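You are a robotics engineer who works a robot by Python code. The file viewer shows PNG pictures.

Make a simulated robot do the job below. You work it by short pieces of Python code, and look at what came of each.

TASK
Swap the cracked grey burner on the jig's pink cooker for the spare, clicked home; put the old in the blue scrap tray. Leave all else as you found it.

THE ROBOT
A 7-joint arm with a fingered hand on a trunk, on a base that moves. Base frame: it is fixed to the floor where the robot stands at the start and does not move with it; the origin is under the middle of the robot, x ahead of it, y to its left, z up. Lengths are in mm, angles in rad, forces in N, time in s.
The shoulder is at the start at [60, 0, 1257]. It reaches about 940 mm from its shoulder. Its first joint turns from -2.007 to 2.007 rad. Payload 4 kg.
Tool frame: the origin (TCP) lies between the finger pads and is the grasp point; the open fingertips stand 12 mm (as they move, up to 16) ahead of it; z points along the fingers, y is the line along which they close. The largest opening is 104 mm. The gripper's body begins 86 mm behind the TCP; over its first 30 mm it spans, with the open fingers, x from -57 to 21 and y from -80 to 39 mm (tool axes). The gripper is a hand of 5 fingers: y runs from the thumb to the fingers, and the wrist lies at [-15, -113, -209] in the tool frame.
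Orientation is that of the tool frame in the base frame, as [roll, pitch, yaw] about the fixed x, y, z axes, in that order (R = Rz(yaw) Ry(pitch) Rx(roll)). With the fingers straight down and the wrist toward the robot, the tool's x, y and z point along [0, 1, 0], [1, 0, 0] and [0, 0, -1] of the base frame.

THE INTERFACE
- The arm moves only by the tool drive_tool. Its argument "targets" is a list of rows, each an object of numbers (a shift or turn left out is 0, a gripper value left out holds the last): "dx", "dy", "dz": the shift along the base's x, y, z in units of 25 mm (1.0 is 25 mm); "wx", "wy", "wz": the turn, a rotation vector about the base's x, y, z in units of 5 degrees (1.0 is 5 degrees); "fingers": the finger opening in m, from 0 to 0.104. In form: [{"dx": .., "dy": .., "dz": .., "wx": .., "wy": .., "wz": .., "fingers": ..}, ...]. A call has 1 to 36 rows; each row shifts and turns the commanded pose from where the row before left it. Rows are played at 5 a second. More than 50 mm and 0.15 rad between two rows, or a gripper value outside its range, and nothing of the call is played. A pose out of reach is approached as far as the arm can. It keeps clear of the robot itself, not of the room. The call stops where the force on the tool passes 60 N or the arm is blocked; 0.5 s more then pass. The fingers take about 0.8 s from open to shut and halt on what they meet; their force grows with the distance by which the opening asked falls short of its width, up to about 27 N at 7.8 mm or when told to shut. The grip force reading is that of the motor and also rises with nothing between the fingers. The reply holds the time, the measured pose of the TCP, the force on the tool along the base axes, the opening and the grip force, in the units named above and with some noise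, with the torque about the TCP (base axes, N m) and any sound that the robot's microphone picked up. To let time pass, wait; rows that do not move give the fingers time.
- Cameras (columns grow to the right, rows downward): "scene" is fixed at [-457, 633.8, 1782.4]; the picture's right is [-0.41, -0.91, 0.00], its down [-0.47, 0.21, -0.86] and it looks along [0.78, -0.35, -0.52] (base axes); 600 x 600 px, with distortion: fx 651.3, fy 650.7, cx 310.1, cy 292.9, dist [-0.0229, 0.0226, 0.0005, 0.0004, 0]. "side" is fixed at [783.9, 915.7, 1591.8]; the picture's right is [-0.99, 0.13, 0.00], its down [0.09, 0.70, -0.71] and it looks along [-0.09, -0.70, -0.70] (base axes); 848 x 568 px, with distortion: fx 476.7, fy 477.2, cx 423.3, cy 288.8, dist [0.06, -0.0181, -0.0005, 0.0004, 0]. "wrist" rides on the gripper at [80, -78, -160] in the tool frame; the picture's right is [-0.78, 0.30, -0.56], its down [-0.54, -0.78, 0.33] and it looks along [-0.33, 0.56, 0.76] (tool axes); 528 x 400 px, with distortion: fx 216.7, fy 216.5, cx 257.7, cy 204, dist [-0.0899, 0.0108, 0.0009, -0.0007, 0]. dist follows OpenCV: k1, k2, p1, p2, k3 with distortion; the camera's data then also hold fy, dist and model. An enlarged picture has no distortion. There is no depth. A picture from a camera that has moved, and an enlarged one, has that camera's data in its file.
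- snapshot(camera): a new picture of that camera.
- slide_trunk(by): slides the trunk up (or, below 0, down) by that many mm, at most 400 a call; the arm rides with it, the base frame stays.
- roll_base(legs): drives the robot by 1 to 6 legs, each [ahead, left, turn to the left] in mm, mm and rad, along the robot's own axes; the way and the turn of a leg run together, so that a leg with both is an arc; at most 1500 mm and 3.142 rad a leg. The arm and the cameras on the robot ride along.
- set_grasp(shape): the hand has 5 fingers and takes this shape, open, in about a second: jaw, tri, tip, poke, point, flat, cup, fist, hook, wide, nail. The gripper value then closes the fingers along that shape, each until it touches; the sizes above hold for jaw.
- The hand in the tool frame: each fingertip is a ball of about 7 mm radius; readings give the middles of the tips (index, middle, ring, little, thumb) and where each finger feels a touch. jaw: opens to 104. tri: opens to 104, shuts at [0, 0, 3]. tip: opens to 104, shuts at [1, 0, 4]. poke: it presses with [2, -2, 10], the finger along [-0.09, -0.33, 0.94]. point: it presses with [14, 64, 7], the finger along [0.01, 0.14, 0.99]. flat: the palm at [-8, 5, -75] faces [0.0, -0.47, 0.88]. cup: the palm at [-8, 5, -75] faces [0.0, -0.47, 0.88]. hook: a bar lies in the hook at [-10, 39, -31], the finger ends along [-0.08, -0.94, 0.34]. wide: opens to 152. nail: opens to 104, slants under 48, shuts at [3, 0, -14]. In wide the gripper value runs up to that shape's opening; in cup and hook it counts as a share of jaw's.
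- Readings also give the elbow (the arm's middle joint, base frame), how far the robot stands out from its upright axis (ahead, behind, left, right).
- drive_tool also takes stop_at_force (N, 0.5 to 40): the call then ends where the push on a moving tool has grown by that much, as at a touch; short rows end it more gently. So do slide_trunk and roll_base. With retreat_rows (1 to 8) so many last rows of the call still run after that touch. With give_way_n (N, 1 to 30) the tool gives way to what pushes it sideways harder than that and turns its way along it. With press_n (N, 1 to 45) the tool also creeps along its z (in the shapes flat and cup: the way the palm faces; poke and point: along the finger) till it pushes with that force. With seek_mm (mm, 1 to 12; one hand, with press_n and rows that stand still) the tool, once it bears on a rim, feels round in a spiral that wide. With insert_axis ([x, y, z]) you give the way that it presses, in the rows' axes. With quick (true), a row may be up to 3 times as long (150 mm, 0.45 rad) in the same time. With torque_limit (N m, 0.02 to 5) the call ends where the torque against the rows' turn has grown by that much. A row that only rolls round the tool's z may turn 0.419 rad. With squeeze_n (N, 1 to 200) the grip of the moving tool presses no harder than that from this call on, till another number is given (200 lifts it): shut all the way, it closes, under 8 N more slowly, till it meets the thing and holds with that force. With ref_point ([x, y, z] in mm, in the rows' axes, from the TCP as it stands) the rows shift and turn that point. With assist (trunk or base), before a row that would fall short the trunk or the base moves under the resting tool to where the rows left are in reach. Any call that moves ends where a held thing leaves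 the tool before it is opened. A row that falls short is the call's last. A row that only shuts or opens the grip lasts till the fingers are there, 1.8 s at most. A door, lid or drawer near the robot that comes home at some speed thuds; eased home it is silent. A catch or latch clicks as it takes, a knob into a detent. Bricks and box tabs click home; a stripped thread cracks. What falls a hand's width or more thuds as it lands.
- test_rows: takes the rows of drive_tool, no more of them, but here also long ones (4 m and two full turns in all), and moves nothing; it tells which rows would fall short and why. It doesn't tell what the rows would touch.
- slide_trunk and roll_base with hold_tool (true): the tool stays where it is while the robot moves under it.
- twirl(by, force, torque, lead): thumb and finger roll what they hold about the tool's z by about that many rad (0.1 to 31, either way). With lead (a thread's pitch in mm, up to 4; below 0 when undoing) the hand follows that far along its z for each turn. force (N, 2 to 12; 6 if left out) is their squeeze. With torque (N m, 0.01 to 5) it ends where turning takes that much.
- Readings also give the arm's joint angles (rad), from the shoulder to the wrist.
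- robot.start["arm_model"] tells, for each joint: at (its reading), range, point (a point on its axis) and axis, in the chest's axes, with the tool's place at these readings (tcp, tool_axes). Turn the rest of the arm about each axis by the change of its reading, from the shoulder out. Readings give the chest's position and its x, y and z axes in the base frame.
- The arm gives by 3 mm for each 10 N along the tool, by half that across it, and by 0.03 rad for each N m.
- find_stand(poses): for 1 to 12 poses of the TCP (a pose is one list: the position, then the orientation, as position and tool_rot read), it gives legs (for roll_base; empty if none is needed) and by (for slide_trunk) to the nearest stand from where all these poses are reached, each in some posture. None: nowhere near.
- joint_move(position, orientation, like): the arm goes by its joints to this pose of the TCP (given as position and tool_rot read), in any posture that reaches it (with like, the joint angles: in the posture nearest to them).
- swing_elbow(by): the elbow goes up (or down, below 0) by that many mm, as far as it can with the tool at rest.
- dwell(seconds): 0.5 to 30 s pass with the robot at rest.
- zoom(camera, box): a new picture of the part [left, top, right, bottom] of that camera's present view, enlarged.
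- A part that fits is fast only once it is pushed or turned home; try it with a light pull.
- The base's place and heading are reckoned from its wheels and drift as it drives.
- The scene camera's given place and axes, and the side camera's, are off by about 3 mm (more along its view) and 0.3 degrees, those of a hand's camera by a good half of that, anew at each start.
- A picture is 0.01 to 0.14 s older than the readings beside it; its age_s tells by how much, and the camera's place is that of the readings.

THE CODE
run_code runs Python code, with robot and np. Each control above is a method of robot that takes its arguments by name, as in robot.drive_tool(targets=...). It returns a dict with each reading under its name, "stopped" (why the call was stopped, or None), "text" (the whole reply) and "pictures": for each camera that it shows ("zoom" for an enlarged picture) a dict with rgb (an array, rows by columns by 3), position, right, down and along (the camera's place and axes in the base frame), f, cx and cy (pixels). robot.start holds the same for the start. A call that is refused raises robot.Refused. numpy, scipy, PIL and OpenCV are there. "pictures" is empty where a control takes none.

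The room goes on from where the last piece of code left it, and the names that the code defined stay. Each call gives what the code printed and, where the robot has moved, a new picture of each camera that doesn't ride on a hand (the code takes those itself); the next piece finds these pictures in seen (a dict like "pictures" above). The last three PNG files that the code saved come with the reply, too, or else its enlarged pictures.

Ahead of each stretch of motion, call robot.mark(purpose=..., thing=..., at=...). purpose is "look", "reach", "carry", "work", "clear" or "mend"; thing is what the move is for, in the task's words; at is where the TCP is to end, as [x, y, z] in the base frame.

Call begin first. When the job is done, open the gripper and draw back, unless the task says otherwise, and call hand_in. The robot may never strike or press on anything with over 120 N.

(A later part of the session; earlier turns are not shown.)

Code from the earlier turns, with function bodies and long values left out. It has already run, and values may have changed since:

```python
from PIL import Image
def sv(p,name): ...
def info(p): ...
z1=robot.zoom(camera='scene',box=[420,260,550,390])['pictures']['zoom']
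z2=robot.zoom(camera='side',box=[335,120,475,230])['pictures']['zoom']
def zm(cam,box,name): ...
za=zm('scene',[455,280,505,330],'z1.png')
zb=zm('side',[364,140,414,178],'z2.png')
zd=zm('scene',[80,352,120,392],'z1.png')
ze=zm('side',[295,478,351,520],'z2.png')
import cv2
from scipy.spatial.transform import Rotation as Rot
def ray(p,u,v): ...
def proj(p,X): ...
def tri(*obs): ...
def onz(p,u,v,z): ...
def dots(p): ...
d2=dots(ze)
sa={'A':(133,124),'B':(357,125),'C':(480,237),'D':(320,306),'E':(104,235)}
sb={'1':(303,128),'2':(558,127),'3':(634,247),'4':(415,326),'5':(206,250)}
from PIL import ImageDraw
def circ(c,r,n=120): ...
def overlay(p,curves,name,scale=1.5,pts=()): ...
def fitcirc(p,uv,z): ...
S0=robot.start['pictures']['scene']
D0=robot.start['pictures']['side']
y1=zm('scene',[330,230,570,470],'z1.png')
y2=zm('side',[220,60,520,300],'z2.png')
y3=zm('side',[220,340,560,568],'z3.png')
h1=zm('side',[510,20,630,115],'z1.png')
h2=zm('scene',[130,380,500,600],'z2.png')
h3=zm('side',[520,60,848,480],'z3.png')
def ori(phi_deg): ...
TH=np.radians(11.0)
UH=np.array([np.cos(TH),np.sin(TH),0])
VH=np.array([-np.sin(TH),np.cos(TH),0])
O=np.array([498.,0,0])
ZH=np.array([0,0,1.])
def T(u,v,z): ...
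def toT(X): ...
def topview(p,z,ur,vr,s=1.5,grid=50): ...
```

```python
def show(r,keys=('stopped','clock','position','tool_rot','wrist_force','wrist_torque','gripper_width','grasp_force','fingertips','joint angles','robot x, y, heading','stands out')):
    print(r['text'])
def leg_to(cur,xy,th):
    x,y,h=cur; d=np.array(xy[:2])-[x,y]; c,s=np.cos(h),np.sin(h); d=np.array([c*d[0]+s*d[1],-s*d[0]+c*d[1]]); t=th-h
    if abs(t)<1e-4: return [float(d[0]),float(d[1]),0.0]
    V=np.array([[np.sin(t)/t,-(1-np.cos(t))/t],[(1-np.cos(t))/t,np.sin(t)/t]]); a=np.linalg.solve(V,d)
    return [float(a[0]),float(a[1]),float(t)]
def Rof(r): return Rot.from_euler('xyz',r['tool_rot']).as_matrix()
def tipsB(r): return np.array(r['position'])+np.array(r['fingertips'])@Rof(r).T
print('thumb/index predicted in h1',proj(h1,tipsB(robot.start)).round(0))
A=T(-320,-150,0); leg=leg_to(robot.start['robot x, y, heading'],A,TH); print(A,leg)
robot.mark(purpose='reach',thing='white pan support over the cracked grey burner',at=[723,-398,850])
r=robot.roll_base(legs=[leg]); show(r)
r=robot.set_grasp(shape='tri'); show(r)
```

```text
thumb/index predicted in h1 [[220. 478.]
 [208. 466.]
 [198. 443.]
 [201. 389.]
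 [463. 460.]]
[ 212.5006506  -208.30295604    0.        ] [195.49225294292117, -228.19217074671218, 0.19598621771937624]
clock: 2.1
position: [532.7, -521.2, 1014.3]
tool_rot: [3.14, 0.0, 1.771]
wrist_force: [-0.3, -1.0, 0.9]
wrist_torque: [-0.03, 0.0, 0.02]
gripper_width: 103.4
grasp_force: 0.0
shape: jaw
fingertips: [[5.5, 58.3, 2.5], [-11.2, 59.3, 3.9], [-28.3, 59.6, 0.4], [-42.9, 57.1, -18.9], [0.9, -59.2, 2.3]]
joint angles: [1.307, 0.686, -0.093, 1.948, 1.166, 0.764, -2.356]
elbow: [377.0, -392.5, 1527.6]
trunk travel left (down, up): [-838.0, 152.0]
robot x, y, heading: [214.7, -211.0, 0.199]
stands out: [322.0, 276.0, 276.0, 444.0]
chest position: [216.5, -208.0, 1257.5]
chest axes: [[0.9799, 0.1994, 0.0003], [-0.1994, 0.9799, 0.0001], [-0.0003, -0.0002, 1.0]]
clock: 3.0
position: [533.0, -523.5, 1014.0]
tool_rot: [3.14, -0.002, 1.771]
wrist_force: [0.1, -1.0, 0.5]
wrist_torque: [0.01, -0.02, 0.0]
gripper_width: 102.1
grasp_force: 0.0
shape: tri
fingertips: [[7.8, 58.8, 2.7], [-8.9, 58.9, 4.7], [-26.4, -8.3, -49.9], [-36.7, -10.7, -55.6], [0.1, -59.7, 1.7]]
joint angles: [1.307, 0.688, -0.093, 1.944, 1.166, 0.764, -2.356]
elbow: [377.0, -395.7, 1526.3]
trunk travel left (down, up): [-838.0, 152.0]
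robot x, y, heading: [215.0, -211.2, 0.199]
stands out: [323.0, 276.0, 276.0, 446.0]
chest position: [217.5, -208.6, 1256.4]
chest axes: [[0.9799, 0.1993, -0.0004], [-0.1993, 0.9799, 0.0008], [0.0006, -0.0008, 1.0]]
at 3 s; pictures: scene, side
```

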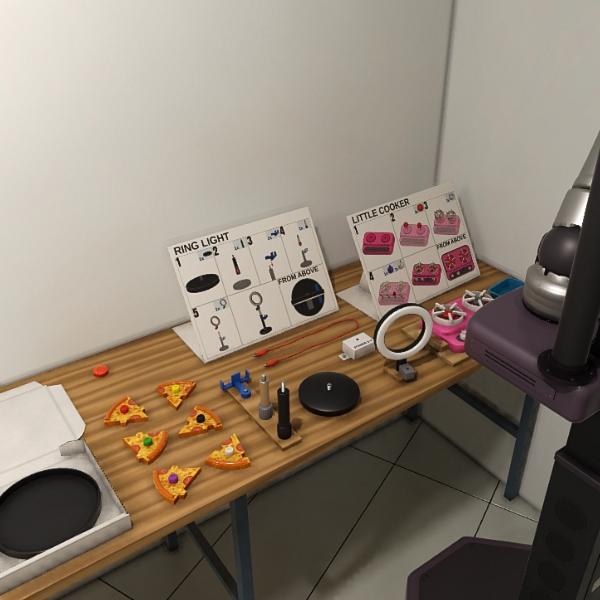

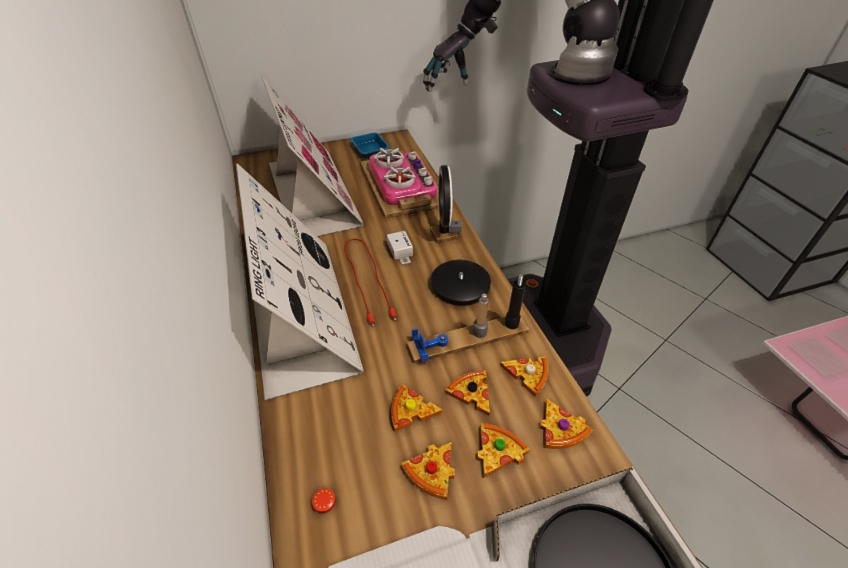

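```python
last=r
w0=robot.snapshot(camera='wrist')['pictures']['wrist']; print(info(w0))
Image.fromarray(w0['rgb']).resize((1056,800),Image.LANCZOS).save('z1.png')
print(proj(w0,[[723,-398,862]]))
h4=zm('side',[400,10,520,100],'z2.png')
print(proj(h4,tipsB(r)).round(0))
```

```text
{'position': [441.4, -460.2, 1172.1], 'right': [0.4456, -0.7021, 0.5554], 'down': [-0.6563, -0.6782, -0.3308], 'along': [0.6088, -0.2171, -0.7631], 'f': 216.7, 'cx': 257.7, 'cy': 204.0, 'fy': 216.5, 'dist': [-0.0899, 0.0108, 0.0009, -0.0007, 0.0], 'model': 'radial', 'age_s': 0.032}
[[208.71611595 136.6719999 ]]
[[220. 482.]
 [208. 472.]
 [335. 318.]
 [333. 296.]
 [455. 440.]]
at 3 s; pictures: z1.png, z2.png
```

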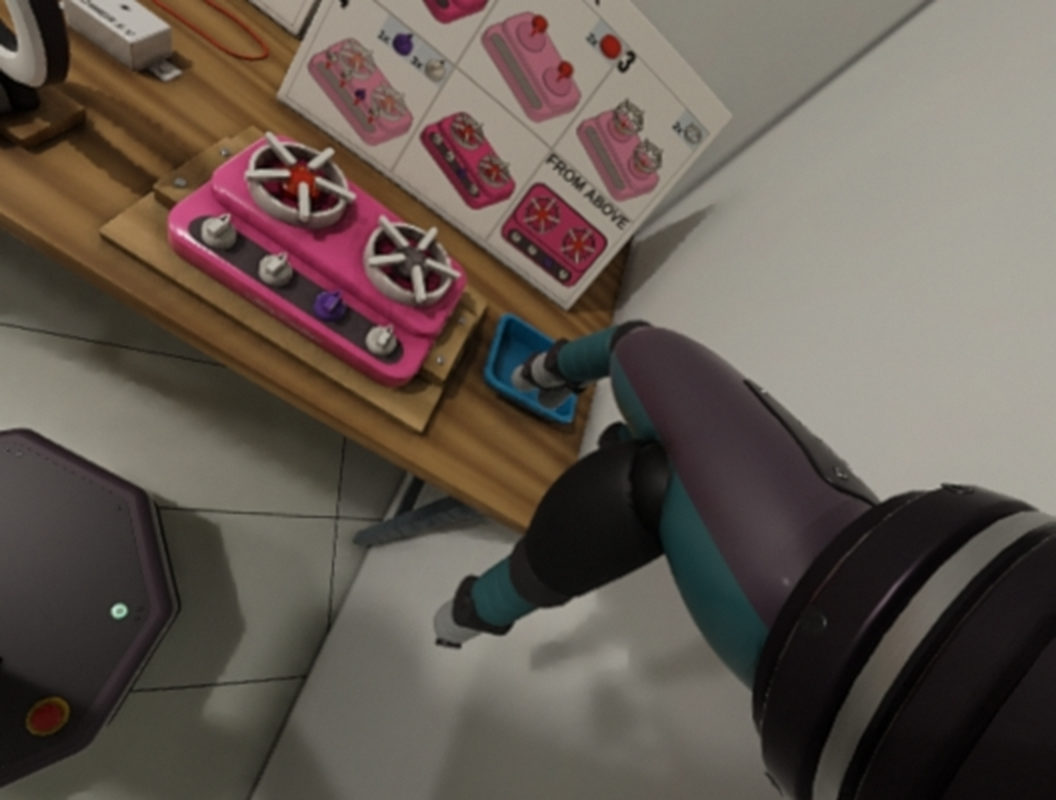

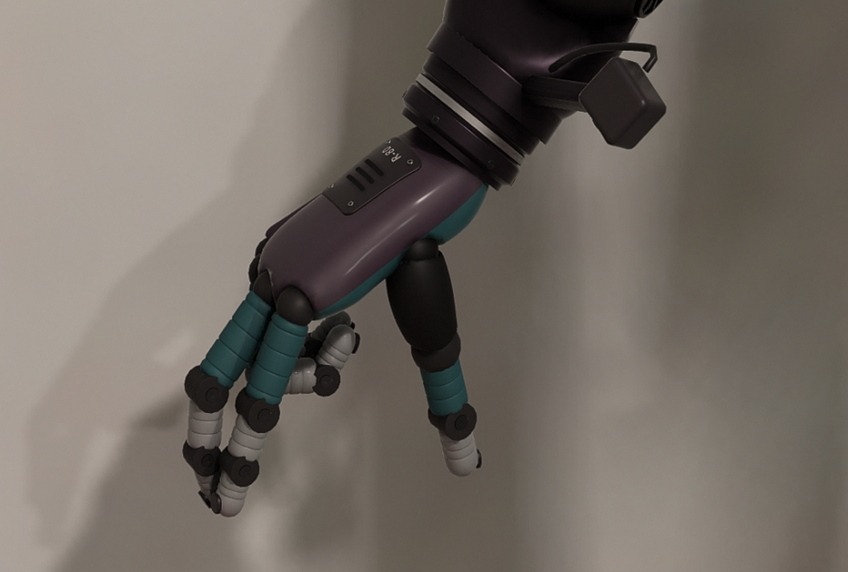

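```python
wa=zm('wrist',[170,92,250,172],'z1.png'); print(info(wa),wa['rgb'].shape)
wb=zm('wrist',[170,140,310,280],'z2.png')
```

```text
{'position': [441.4, -460.2, 1172.1], 'right': [0.4456, -0.7021, 0.5554], 'down': [-0.6563, -0.6782, -0.3308], 'along': [0.6088, -0.2171, -0.7631], 'f': 1020.8, 'cx': 497.0, 'cy': 550.5, 'age_s': 0.032} (399, 528, 3)
at 3 s; pictures: z1.png, z2.png
```

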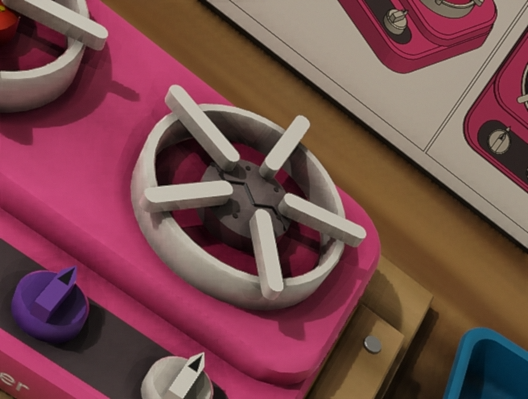

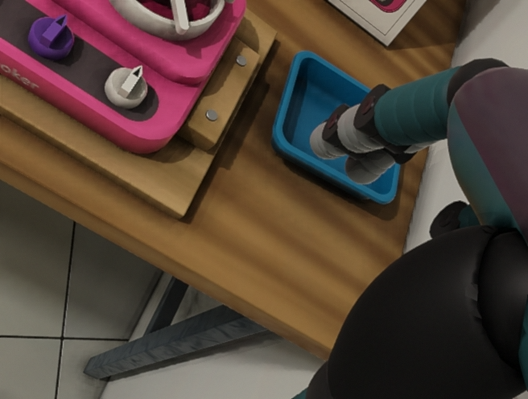

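```python
ends_wa=[(302,121),(358,232),(274,284),(152,194),(174,92)]  # A,B,C,D,E
for z in (862,866,870,874):
    P=np.array([onz(wa,*u,z) for u in ends_wa]); c=P.mean(0); print(z,c.round(1),np.hypot(*(P-c)[:,:2].T).round(1),np.degrees(np.arctan2((P-c)[:,1],(P-c)[:,0])).round(0))
for k,j,u in zip('ABCDE','51234',ends_wa): print(tri((wa,*u),(za,*sa[k])),tri((wa,*u),(zb,*sb[j])))
```

```text
862 [ 736.8 -383.2  862. ] [45.3 44.8 44.6 44.2 44.7] [  11.  -61. -132.  155.   85.]
866 [ 733.  -384.2  866. ] [44.7 44.2 44.  43.6 44.1] [  11.  -61. -132.  155.   85.]
870 [ 729.2 -385.2  870. ] [44.1 43.6 43.4 43.1 43.6] [  11.  -61. -132.  155.   85.]
874 [ 725.3 -386.2  874. ] [43.5 43.  42.9 42.5 43. ] [  11.  -61. -132.  155.   85.]
(array([ 758.5, -379.7,  875.6]), [5.3, 5.3]) (array([ 768.3, -376. ,  870.3]), [2.7, 2.7])
(array([ 736.9, -425.2,  875.9]), [5.4, 5.4]) (array([ 746.6, -422.3,  870. ]), [3.0, 3.0])
(array([ 687.4, -420. ,  875.5]), [6.1, 6.1]) (array([ 696.2, -416.4,  869.9]), [3.1, 3.1])
(array([ 679.3, -370.9,  874.4]), [5.6, 5.6]) (array([ 685.9, -366.7,  870.3]), [3.2, 3.2])
(array([ 722.1, -345.6,  874.4]), [4.8, 4.8]) (array([ 729.8, -341.5,  870.1]), [2.3, 2.3])
at 3 s; pictures: none, as the robot has not moved
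```

```python
from scipy.spatial.transform import Slerp
def Rphi(phi_deg): return Rot.from_euler('xyz',ori(phi_deg)).as_matrix()
def mkrows(p0,R0,pts,R1=None,f0=None,f1=None,vmax=32.,wmax=0.11,n=None,blend=30.,rot_span=(0,1),f_span=(0,1)):
    P=[np.array(p0,float)]+[np.array(p,float) for p in pts]
    path=[P[0]]
    for i in range(1,len(P)-1):
        a,b,c=P[i-1],P[i],P[i+1]; la,lc=np.linalg.norm(b-a),np.linalg.norm(c-b)
        s=b+(a-b)/la*min(blend,la*0.5); e=b+(c-b)/lc*min(blend,lc*0.5)
        for t in np.linspace(0,1,12): path.append((1-t)**2*s+2*t*(1-t)*b+t*t*e)
    path.append(P[-1]); path=np.array(path)
    L=np.r_[0,np.cumsum(np.linalg.norm(np.diff(path,axis=0),axis=1)+1e-9)]
    rv=np.zeros(3) if R1 is None else Rot.from_matrix(R1@R0.T).as_rotvec()
    if n is None: n=int(max(2,np.ceil(1.35*L[-1]/vmax),np.ceil(1.5*np.linalg.norm(rv)/wmax/(rot_span[1]-rot_span[0]))))
    t=np.arange(n+1)/n
    w=np.minimum(1,np.minimum((t[:-1]+.5/n)/.25,(1-t[:-1]-.5/n)/.25)); s=np.r_[0,np.cumsum(w)]/w.sum()
    Q=np.stack([np.interp(s*L[-1],L,path[:,k]) for k in range(3)],1)
    q=np.clip((s-rot_span[0])/(rot_span[1]-rot_span[0]),0,1); g=np.clip((s-f_span[0])/(f_span[1]-f_span[0]),0,1)
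    rows=[]
    for i in range(n):
        d=(Q[i+1]-Q[i])/25; ww=rv*(q[i+1]-q[i])/np.radians(5)
        row=dict(dx=float(d[0]),dy=float(d[1]),dz=float(d[2]),wx=float(ww[0]),wy=float(ww[1]),wz=float(ww[2]))
        if f1 is not None: row['fingers']=float((f1 if f0 is None else f0+(f1-f0)*g[i+1])/1000)
        rows.append(row)
    return rows
def brief(r):
    print('\n'.join(l for l in r['text'].split('\n') if not l.startswith(('chest','trunk travel','stands out','elbow','shape','robot x'))))
def drive(rows,**k):
    global last
    last=robot.drive_tool(targets=rows,**k); brief(last); return last
rows=mkrows(last['position'],Rof(last),[[715,-396,975],[731,-385,925]],Rphi(11.3),blend=60)
print(len(rows)); print(robot.test_rows(targets=rows)['text'])
```

```text
12
every row is in reach
fingertips at the last pose, as now bent (base frame): [[785.0, -364.0, 922.0], [789.0, -381.0, 921.0], [727.0, -411.0, 976.0], [727.0, -422.0, 981.0], [671.0, -395.0, 923.0]]
at 3 s; pictures: scene, side
```

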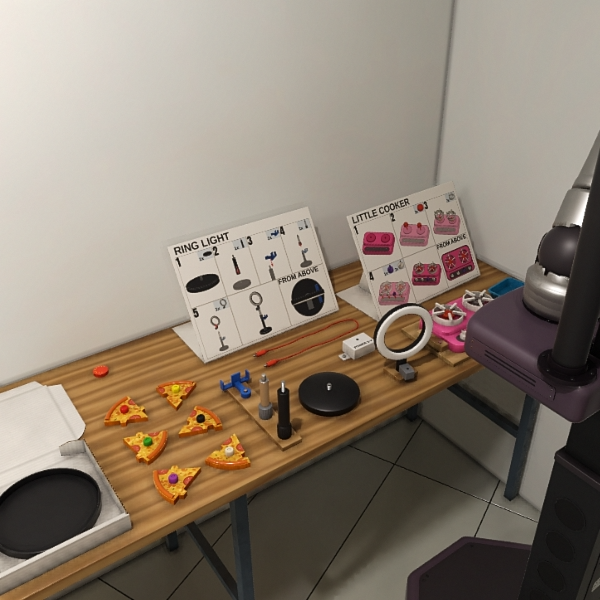

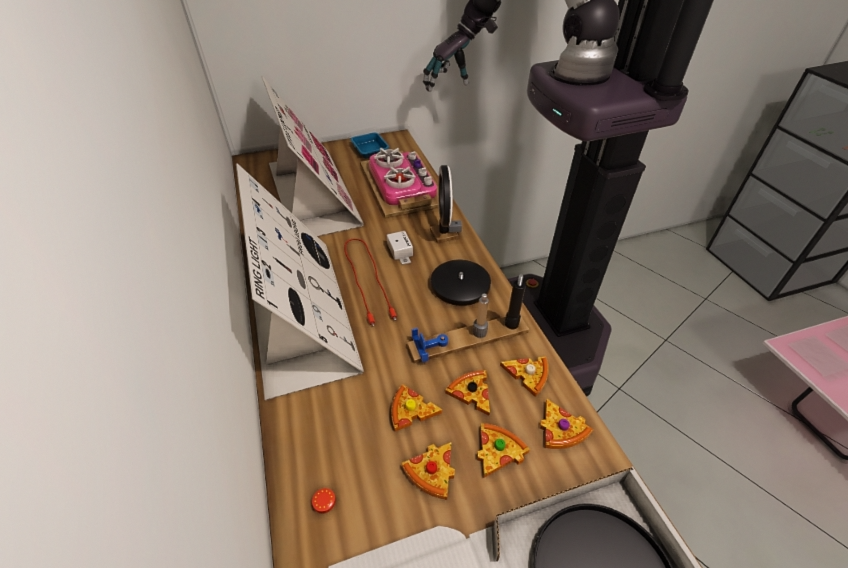

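```python
robot.mark(purpose='reach',thing='white pan support over the cracked grey burner',at=[731,-385,856])
r=drive(rows)
w1=robot.snapshot(camera='wrist')['pictures']['wrist']
c=proj(w1,[[731,-385,862]])[0]; print(c)
wc=zm('wrist',[int(c[0]-66),int(c[1]-55),int(c[0]+66),int(c[1]+55)],'z1.png'); print(info(wc))
Image.fromarray(wc['rgb']).resize((1056,798),Image.LANCZOS).save('z1.png')
h5=zm('side',[345,100,445,190],'z2.png')
```

```text
clock: 6.9
position: [730.4, -384.0, 924.6]
tool_rot: [-3.141, -0.002, 1.771]
wrist_force: [1.1, -0.1, 0.6]
wrist_torque: [0.02, -0.01, -0.03]
gripper_width: 102.1
grasp_force: 0.0
fingertips: [[7.8, 58.8, 2.7], [-8.9, 58.9, 4.7], [-26.0, -7.2, -55.4], [-36.0, -7.6, -61.6], [0.1, -59.7, 1.7]]
joint angles: [0.932, 0.962, 0.188, 1.82, 1.801, 0.328, -2.599]
joints allow a turn about the tool's z of: [0.0, 0.0]
[222.78265762 255.51023587]
{'position': [640.3, -322.0, 1083.8], 'right': [0.4439, -0.7033, 0.5553], 'down': [-0.6562, -0.6771, -0.3329], 'along': [0.6102, -0.2166, -0.7621], 'f': 755.4, 'cx': 394.5, 'cy': 14.1, 'age_s': 0.034}
at 7 s; pictures: scene, side, z1.png, z2.png
```

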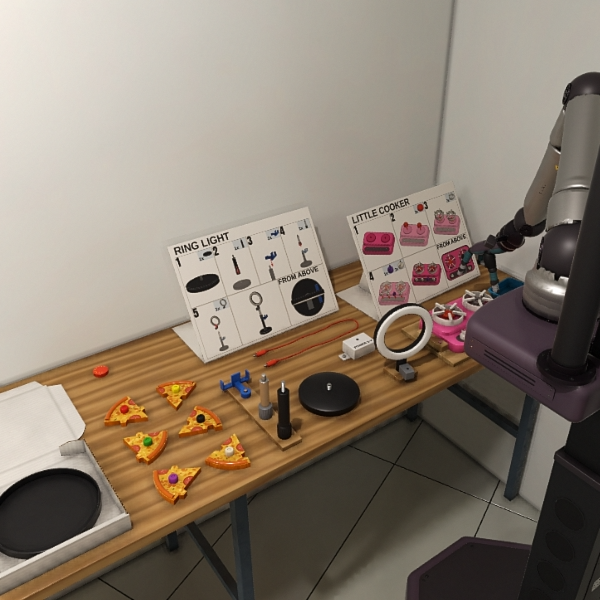

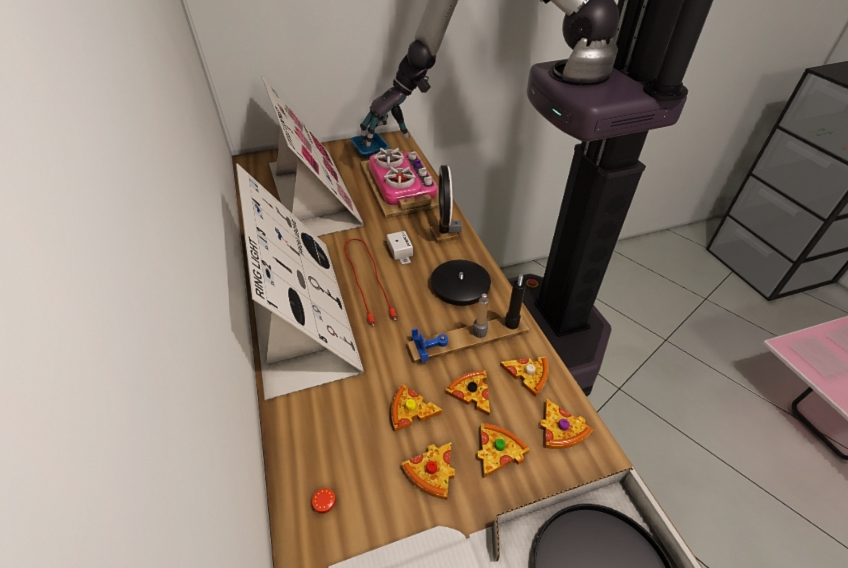

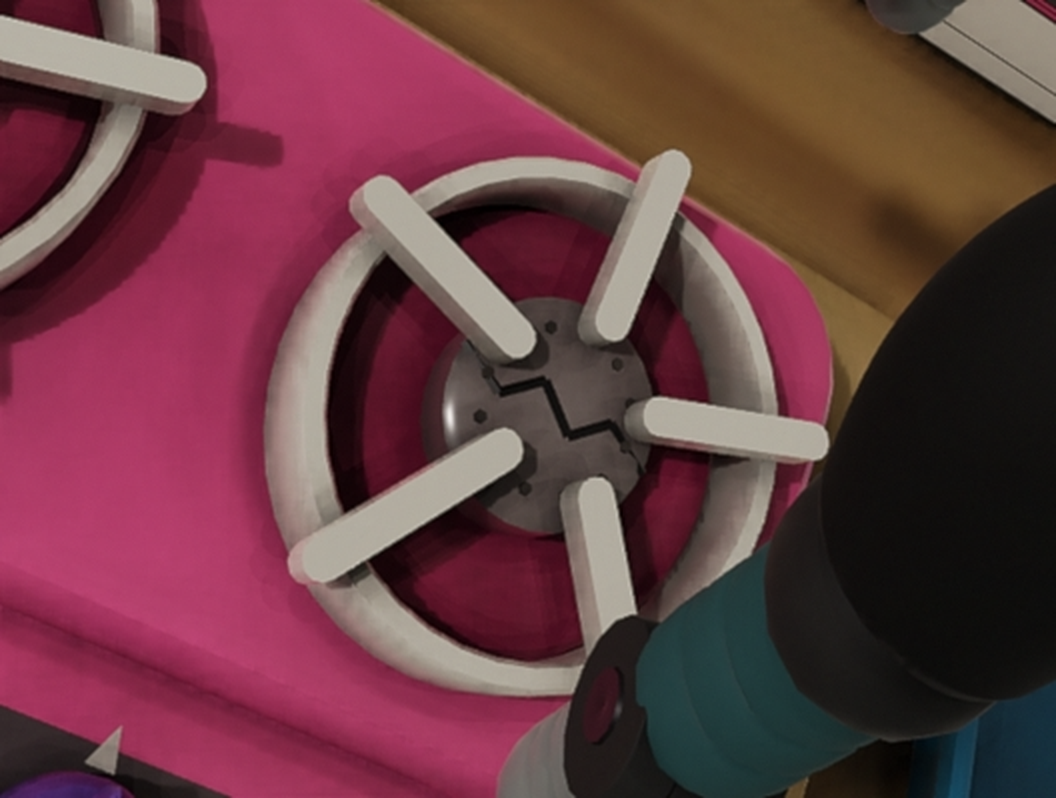

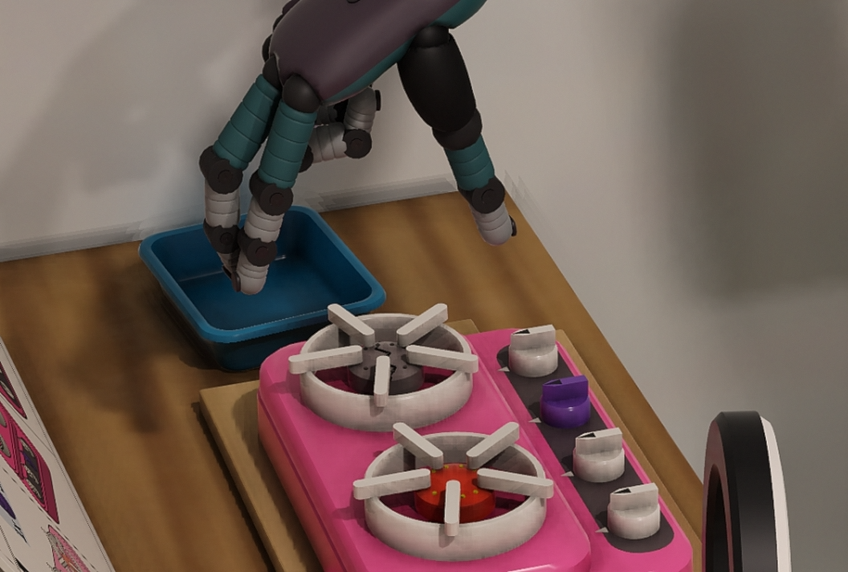

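```python
h=lambda u:((u[0]+.5)/2-.5,(u[1]+.5)/2-.5)
oc=dict(A=(671,170),B=(809,441),D=(322,563),E=(380,196)); ic=dict(A=(612,322),B=(660,417),C=(597,496),D=(503,449),E=(516,340))
oa=dict(A=(301,122),B=(357,232),C=(274,284),D=(153,194),E=(175,92)); ia=dict(A=(271,164),B=(291,202),C=(264,214),D=(226,188),E=(232,158))
for k in oc: print(k,tri((wc,*h(oc[k])),(wa,*oa[k])))
I=[]
for k in ic: t=tri((wc,*h(ic[k])),(wa,*ia[k])); I.append(t[0]); print(k,t)
print(np.mean(I,0))
for z in (864,867,870):
    print(z,fitcirc(wc,[h(u) for u in oc.values()],z),fitcirc(wc,[h(u) for u in ic.values()],z))
# burner dots
dd=[(551,327),(617,364),(524,489),(480,415),(488,372),(626,445)]
for z in (856,859): print(z,fitcirc(wc,[h(u) for u in dd],z))
print(proj(h5,tipsB(last)).round(0))
```

```text
A (array([ 768.6, -377.9,  873.6]), [0.8, 0.8])
B (array([ 748.5, -423.7,  872.8]), [0.9, 0.9])
D (array([ 687.9, -369. ,  873.8]), [0.7, 0.7])
E (array([ 732.2, -343.6,  872.4]), [1.2, 1.2])
A (array([ 741.2, -384. ,  872.7]), [1.1, 1.1])
B (array([ 734.8, -399.3,  872.3]), [1.0, 1.0])
C (array([ 718.4, -396.9,  874. ]), [0.7, 0.7])
D (array([ 715.3, -381.2,  872.6]), [0.7, 0.7])
E (array([ 729.6, -373.6,  871.4]), [0.8, 0.8])
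[ 727.86 -387.    872.6 ]
864 (array([ 731.5, -389.9,   44.7]), np.float64(0.05)) (array([ 732.2, -390.3,   14.5]), np.float64(0.2))
867 (array([ 730.3, -388.9,   44.1]), np.float64(0.03)) (array([ 731. , -389.4,   14.3]), np.float64(0.17))
870 (array([ 729. , -388. ,   43.5]), np.float64(0.08)) (array([ 729.7, -388.5,   14.1]), np.float64(0.15))
856 (array([ 732.3, -390.4,   13.4]), np.float64(0.08))
859 (array([ 731.1, -389.5,   13.3]), np.float64(0.06))
[[241. 265.]
 [232. 252.]
 [356.  86.]
 [350.  63.]
 [489. 214.]]
at 7 s; pictures: none, as the robot has not moved
```

```python
print(proj(h5,[[729,-388,870],[727.9,-387,872.6],[730.3,-388.9,867]]).round(1))
print(proj(h5,[onz(zb,*np.mean(list(sb.values()),0),862.2)]).round(1))
tb=tipsB(last)
ims=[]
for i in (0,4):
    c=proj(w1,tb[i])[0]; p=zm('wrist',[int(c[0]-28),int(c[1]-22),int(c[0]+28),int(c[1]+22)],'t.png')
    im=Image.fromarray(p['rgb']); d=ImageDraw.Draw(im)
    for j in ((0,1) if i==0 else (4,)):
        u,v=proj(p,tb[j])[0]; rr=7*p['f']/((tb[j]-p['position'])@np.array(p['along'])); d.ellipse([u-rr,v-rr,u+rr,v+rr],outline='red')
    ims.append(np.array(im))
Image.fromarray(np.hstack(ims)).save('z1.png')
p=zm('side',[355,120,415,160],'t.png'); im=Image.fromarray(p['rgb']); d=ImageDraw.Draw(im)
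for j in (0,1,4):
    u,v=proj(p,tb[j])[0]; rr=7*p['f']/((tb[j]-p['position'])@np.array(p['along'])); d.ellipse([u-rr,v-rr,u+rr,v+rr],outline='red'); print(u,v,rr)
im.save('z2.png')
import os; os.remove('t.png')
```

```text
[[371.7 336.1]
 [373.9 331.9]
 [369.1 341.1]]
[[384.6 343.6]]
161.75127756729933 311.43598638736194 34.54697063361646
142.48783681020052 282.9624560729194 34.23205113840383
709.5767039960983 200.25681668983907 33.77627753766204
at 7 s; pictures: z1.png, z2.png
```

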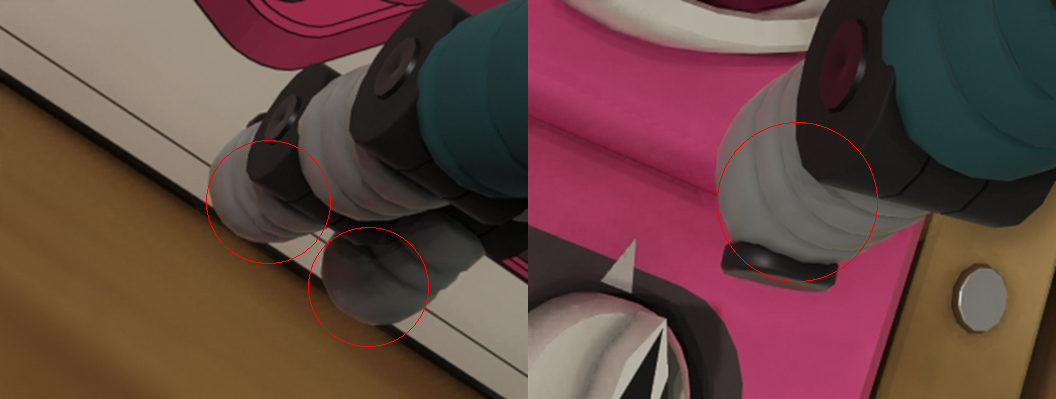

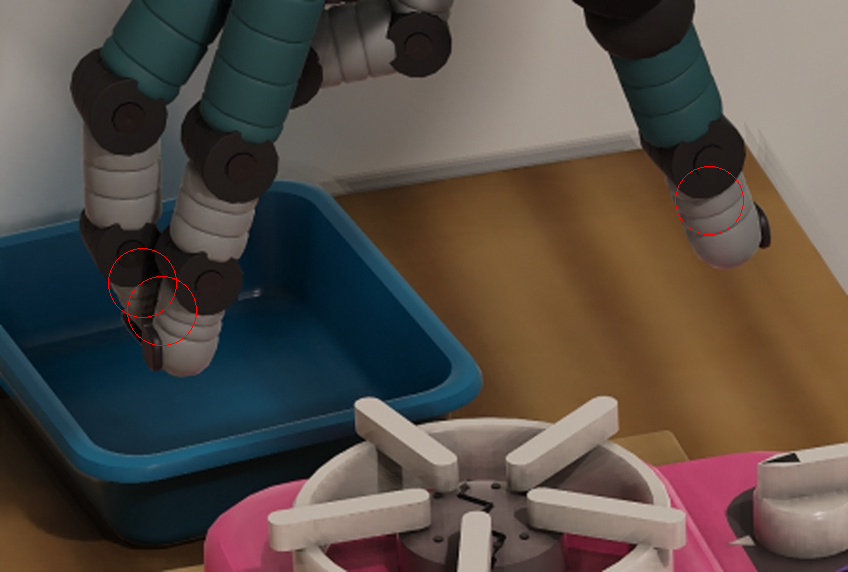

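```python
print(fitcirc(ze,d2,800.8))
G=np.array([726.8,-388.0,873.0])
robot.mark(purpose='reach',thing='white pan support over the cracked grey burner',at=[726.8,-388,864])
rows=mkrows(last['position'],Rof(last),[[G[0],G[1],895],[G[0],G[1],864]],Rphi(11.3),f0=102,f1=98,vmax=14,blend=12,f_span=(0,.3))
for q in rows: q['fingers']=0.098
r=drive(rows)
def wz(X,hw,name,up=2,cam='wrist',asp=None):
    p0=robot.snapshot(camera=cam)['pictures'][cam]; c=proj(p0,X)[0]; H,W=p0['rgb'].shape[:2]
    hh=hw*H/W; l=max(0,min(W-2*hw,c[0]-hw)); t=max(0,min(H-2*hh,c[1]-hh))
    p=robot.zoom(camera=cam,box=[int(l),int(t),int(l+2*hw),int(t+2*hh)])['pictures']['zoom']
    im=Image.fromarray(p['rgb']); im.resize((int(im.width*up),int(im.height*up)),Image.LANCZOS).save(name); return p
wd=wz(G-[0,0,10],100,'z1.png'); sd=wz(G-[0,0,10],36,'z2.png',1,'side')
```

```text
(array([905.2, 583.6,  12.9]), np.float64(0.06))
clock: 8.7
position: [727.0, -386.4, 864.0]
tool_rot: [-3.139, -0.003, 1.763]
wrist_force: [-0.5, 0.4, -0.6]
wrist_torque: [-0.01, -0.04, 0.01]
gripper_width: 96.6
grasp_force: 0.0
fingertips: [[7.8, 55.0, 4.6], [-8.7, 55.1, 4.4], [-26.0, -7.2, -55.4], [-36.6, -7.7, -62.4], [0.0, -57.5, 1.6]]
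joint angles: [0.846, 1.119, 0.068, 1.749, 1.993, 0.438, -2.758]
joints allow a turn about the tool's z of: [0.524, -2.967]
at 9 s; pictures: scene, side, z1.png, z2.png
```

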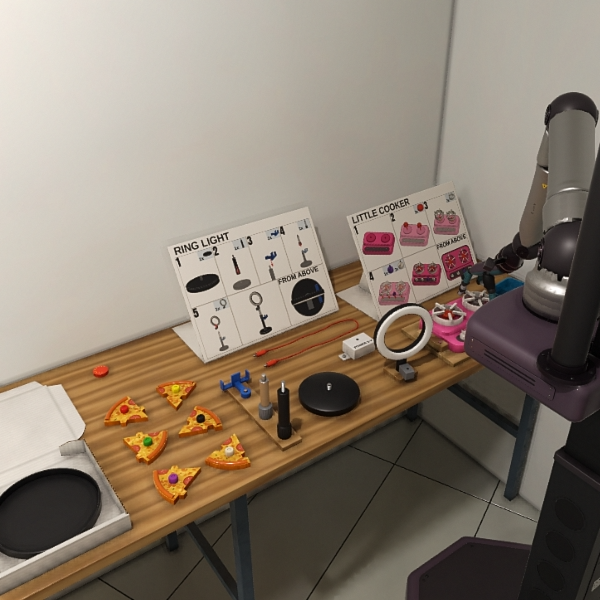

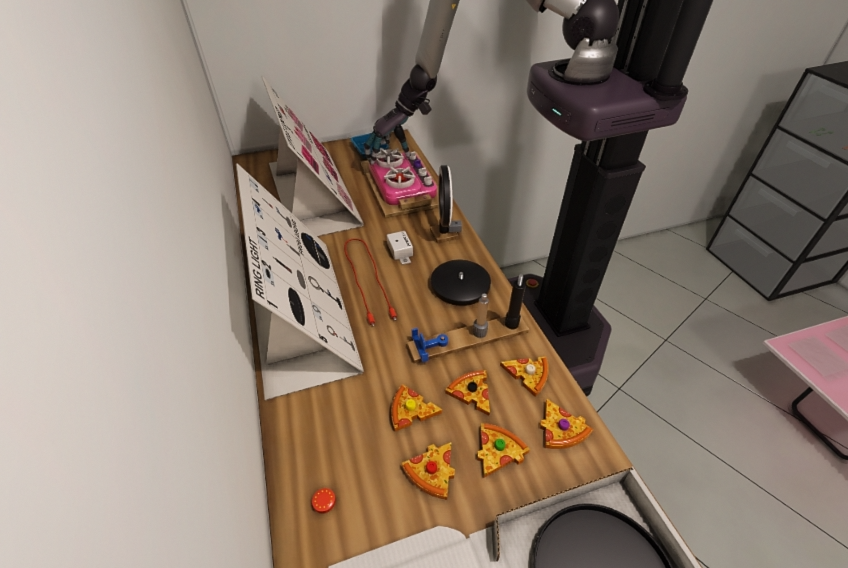

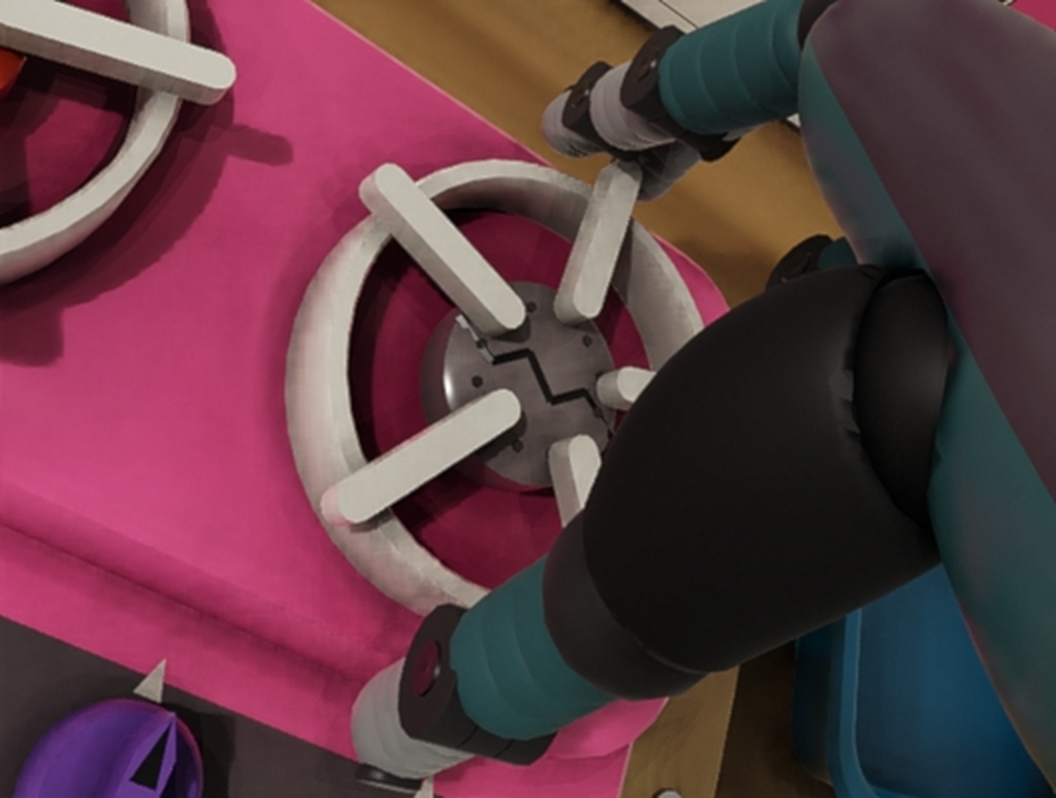

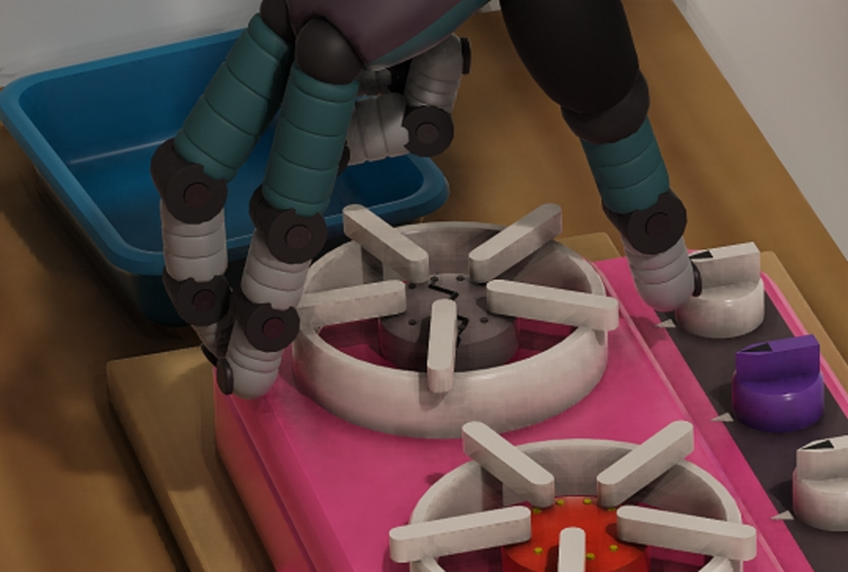

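```python
od=dict(A=(621,181),D=(345,502),E=(392,183)); idd=dict(A=(586,303),B=(628,384),C=(583,450),D=(502,407),E=(508,312))
for k in od: print(k,tri((wd,*h(od[k])),(wc,*h(oc[k])),(wa,*oa[k])))
I=[]
for k in idd: t=tri((wd,*h(idd[k])),(wc,*h(ic[k])),(wa,*ia[k])); I.append(t[0]); print(k,t)
print(np.mean(I,0))
print(fitcirc(wd,[h(u) for u in idd.values()],873),fitcirc(wd,[h(u) for u in od.values()],873))
print(tipsB(last).round(1))
```

```text
A (array([ 768.3, -377.9,  873.3]), [0.9, 1.2, 0.6])
D (array([ 687.9, -368.6,  873. ]), [1.0, 1.3, 0.3])
E (array([ 732.1, -343.8,  872.9]), [0.6, 1.0, 1.5])
A (array([ 741.1, -384. ,  873. ]), [0.2, 1.1, 1.2])
B (array([ 734.9, -399.2,  872.2]), [0.2, 1.0, 1.0])
C (array([ 718.5, -396.8,  873.7]), [0.1, 0.8, 0.6])
D (array([ 715.4, -381.2,  872.4]), [0.2, 0.8, 0.6])
E (array([ 729.8, -373.5,  871.4]), [0.2, 0.8, 0.9])
[ 727.94 -386.94  872.54]
(array([ 727.7, -386.7,   13.8]), np.float64(0.22)) (array([ 725.6, -386.3,   42.6]), np.float64(0.0))
[[ 779.5 -368.2  859.3]
 [ 782.7 -384.4  859.4]
 [ 725.1 -413.4  919.3]
 [ 726.6 -423.9  926.3]
 [ 670.6 -397.4  862.5]]
at 9 s; pictures: none, as the robot has not moved
```

```python
robot.mark(purpose='reach',thing='white pan support over the cracked grey burner',at=[727,-387.3,863.3])
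r=drive([dict(dy=-0.9/25,dz=-0.7/25,fingers=0.088),dict(fingers=0.0),dict(),dict()],squeeze_n=20)
wd=wz(G-[0,0,10],100,'z1.png'); sd=wz(G-[0,0,10],36,'z2.png',1,'side')
```

```text
clock: 10.6
position: [725.8, -389.4, 864.7]
tool_rot: [-3.139, -0.003, 1.763]
wrist_force: [-0.3, 0.7, 0.0]
mean force: [-0.24, -0.05, 0.43]
wrist_torque: [-0.01, 0.0, 0.0]
gripper_width: 83.1
grasp_force: 20.2
fingertips: [[7.6, 47.1, 5.8], [-9.3, 44.6, 4.5], [-25.3, -7.1, -62.6], [-36.6, -8.2, -67.8], [1.5, -43.4, 4.5]]
touch: [[7.8, 41.3, -2.8], [-8.4, 41.8, 4.9], -, -, [0.3, -38.0, 2.9]]
joint angles: [0.848, 1.121, 0.066, 1.747, 1.99, 0.438, -2.756]
joints allow a turn about the tool's z of: [0.524, -2.967]
at 11 s; pictures: scene, side, z1.png, z2.png
```

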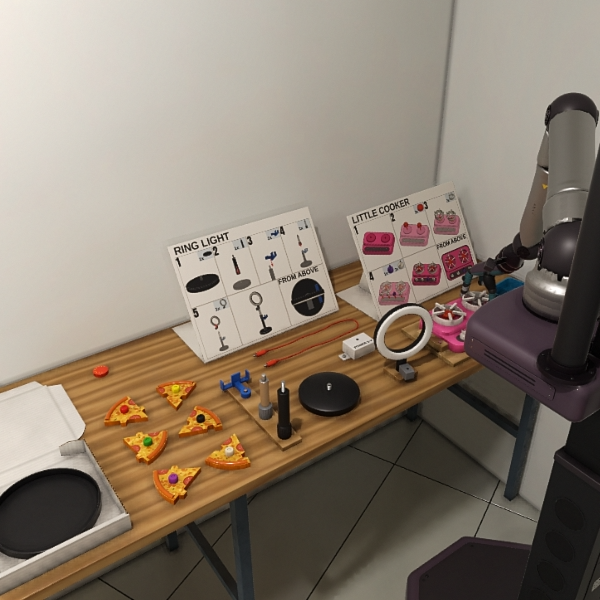

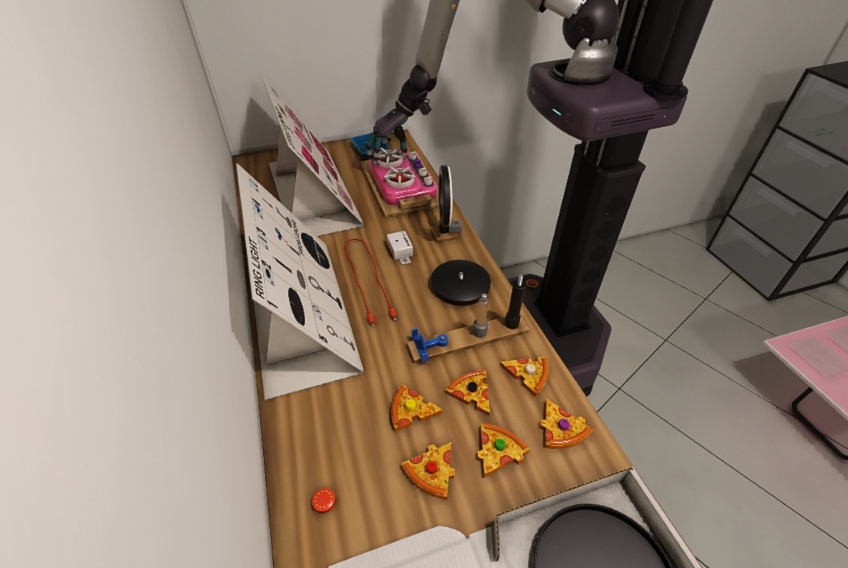

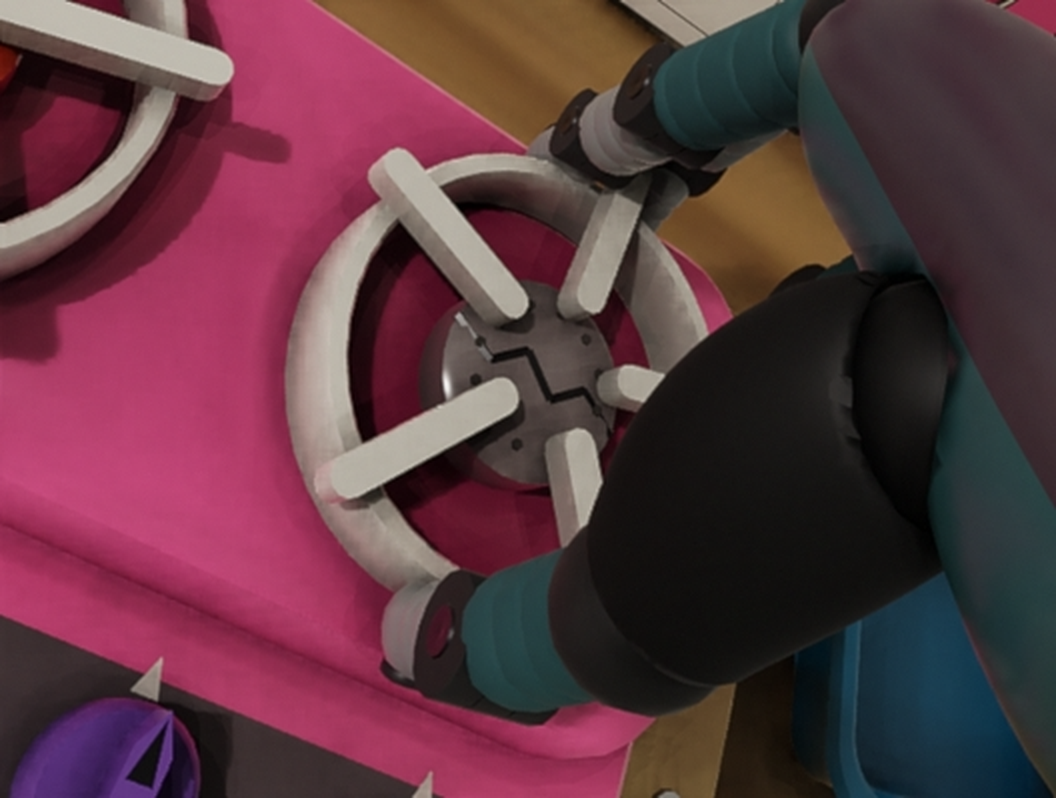

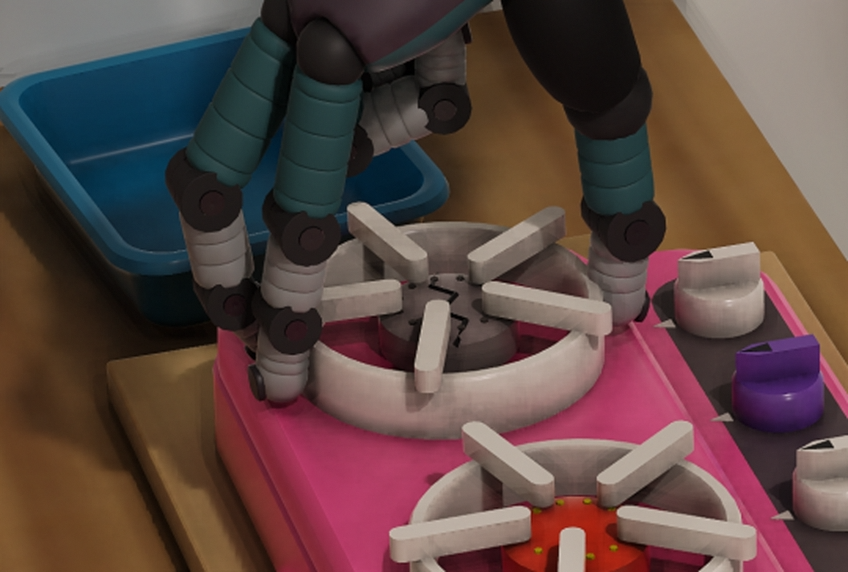

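```python
ps=[robot.snapshot(camera='wrist') for i in range(4)]
for q in ps: print(q.get('clock'),q.get('position'),q['pictures']['wrist']['position'])
print('table edge',toT(onz(wb,0,183,800)),toT(onz(wb,327,360,800)))
print('jig corner top',toT(onz(wb,182,216,810)),toT(onz(wb,277,32,810)))
print('tray rim',[toT(onz(wb,*u,827)) for u in [(273,143),(300,52),(388,204),(402,150)]])
print('table end',toT(onz(wb,403,255,800)),toT(onz(wb,455,55,800)))
print('grate',toT(G))
topview(w0,800,(-50,300),(-750,-350),2.4).save('z1.png')
```

```text
None None [ 635.4 -325.3 1024.7]
None None [ 635.4 -325.3 1024.7]
None None [ 635.4 -325.3 1024.7]
None None [ 635.4 -325.3 1024.7]
table edge [  -3.3 -414.6  800. ] [   3.  -661.8  800. ]
jig corner top [  35.3 -516.5  810. ] [ 226.1 -514.7  810. ]
tray rim [array([ 115.6, -547.2,  827. ]), array([ 206.9, -535.5,  827. ]), array([ 132.2, -656.8,  827. ]), array([ 189.5, -654.9,  827. ])]
table end [ 118.1 -702.6  800. ] [ 377.9 -701.6  800. ]
grate [ 150.6 -424.5  873. ]
at 11 s; pictures: z1.png
```

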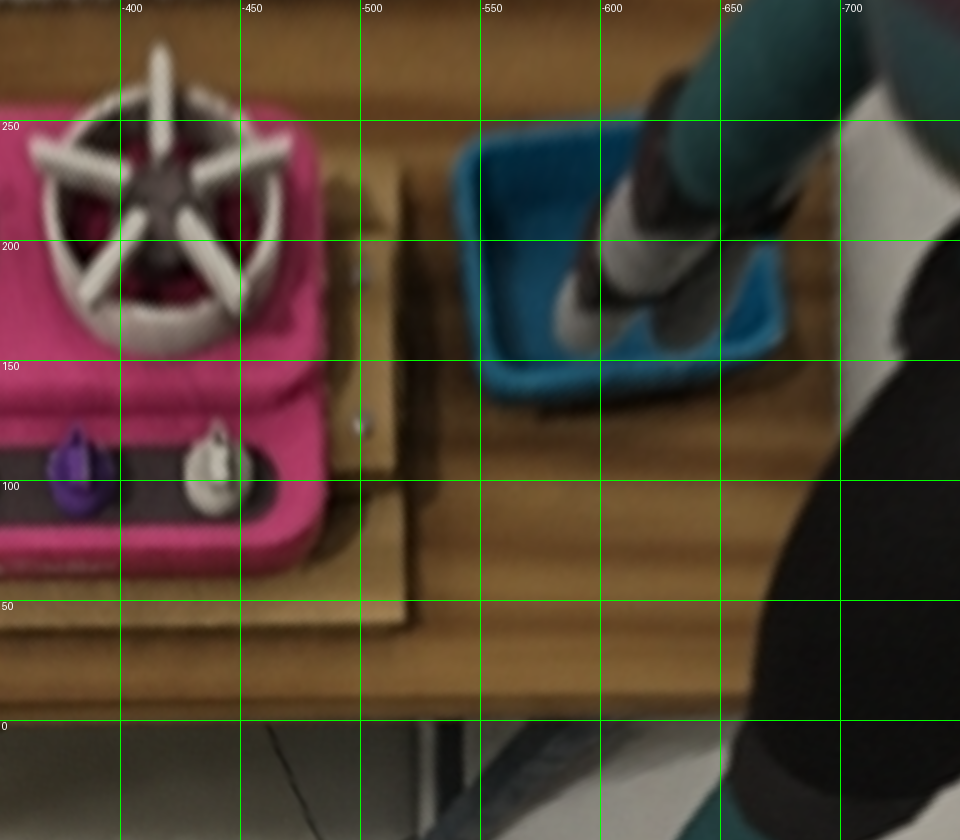

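```python
p0=np.array([726.5,-388.0,864.]); R0=Rphi(11.1)
PK=T(62,-603,0); print(PK)
for ph in (-35,-44,-50):
    rows=mkrows(p0,R0,[[p0[0],p0[1],925],[PK[0],PK[1],925],[PK[0],PK[1],815]],Rphi(ph),blend=45,rot_span=(0.15,0.8))
    print(ph,len(rows),robot.test_rows(targets=rows)['text'])
```

```text
[ 673.91870959 -580.09103391    0.        ]
-35 17 every row is in reach
fingertips at the last pose, as now bent (base frame): [[717.0, -601.0, 808.0], [705.0, -614.0, 810.0], [654.0, -597.0, 877.0], [647.0, -606.0, 883.0], [639.0, -555.0, 811.0]]
-44 21 every row is in reach
fingertips at the last pose, as now bent (base frame): [[713.0, -608.0, 808.0], [700.0, -619.0, 810.0], [651.0, -594.0, 876.0], [644.0, -602.0, 883.0], [643.0, -550.0, 811.0]]
-50 23 every row is in reach
fingertips at the last pose, as now bent (base frame): [[710.0, -611.0, 808.0], [696.0, -621.0, 810.0], [650.0, -591.0, 877.0], [642.0, -598.0, 883.0], [647.0, -547.0, 811.0]]
at 11 s; pictures: scene, side
```

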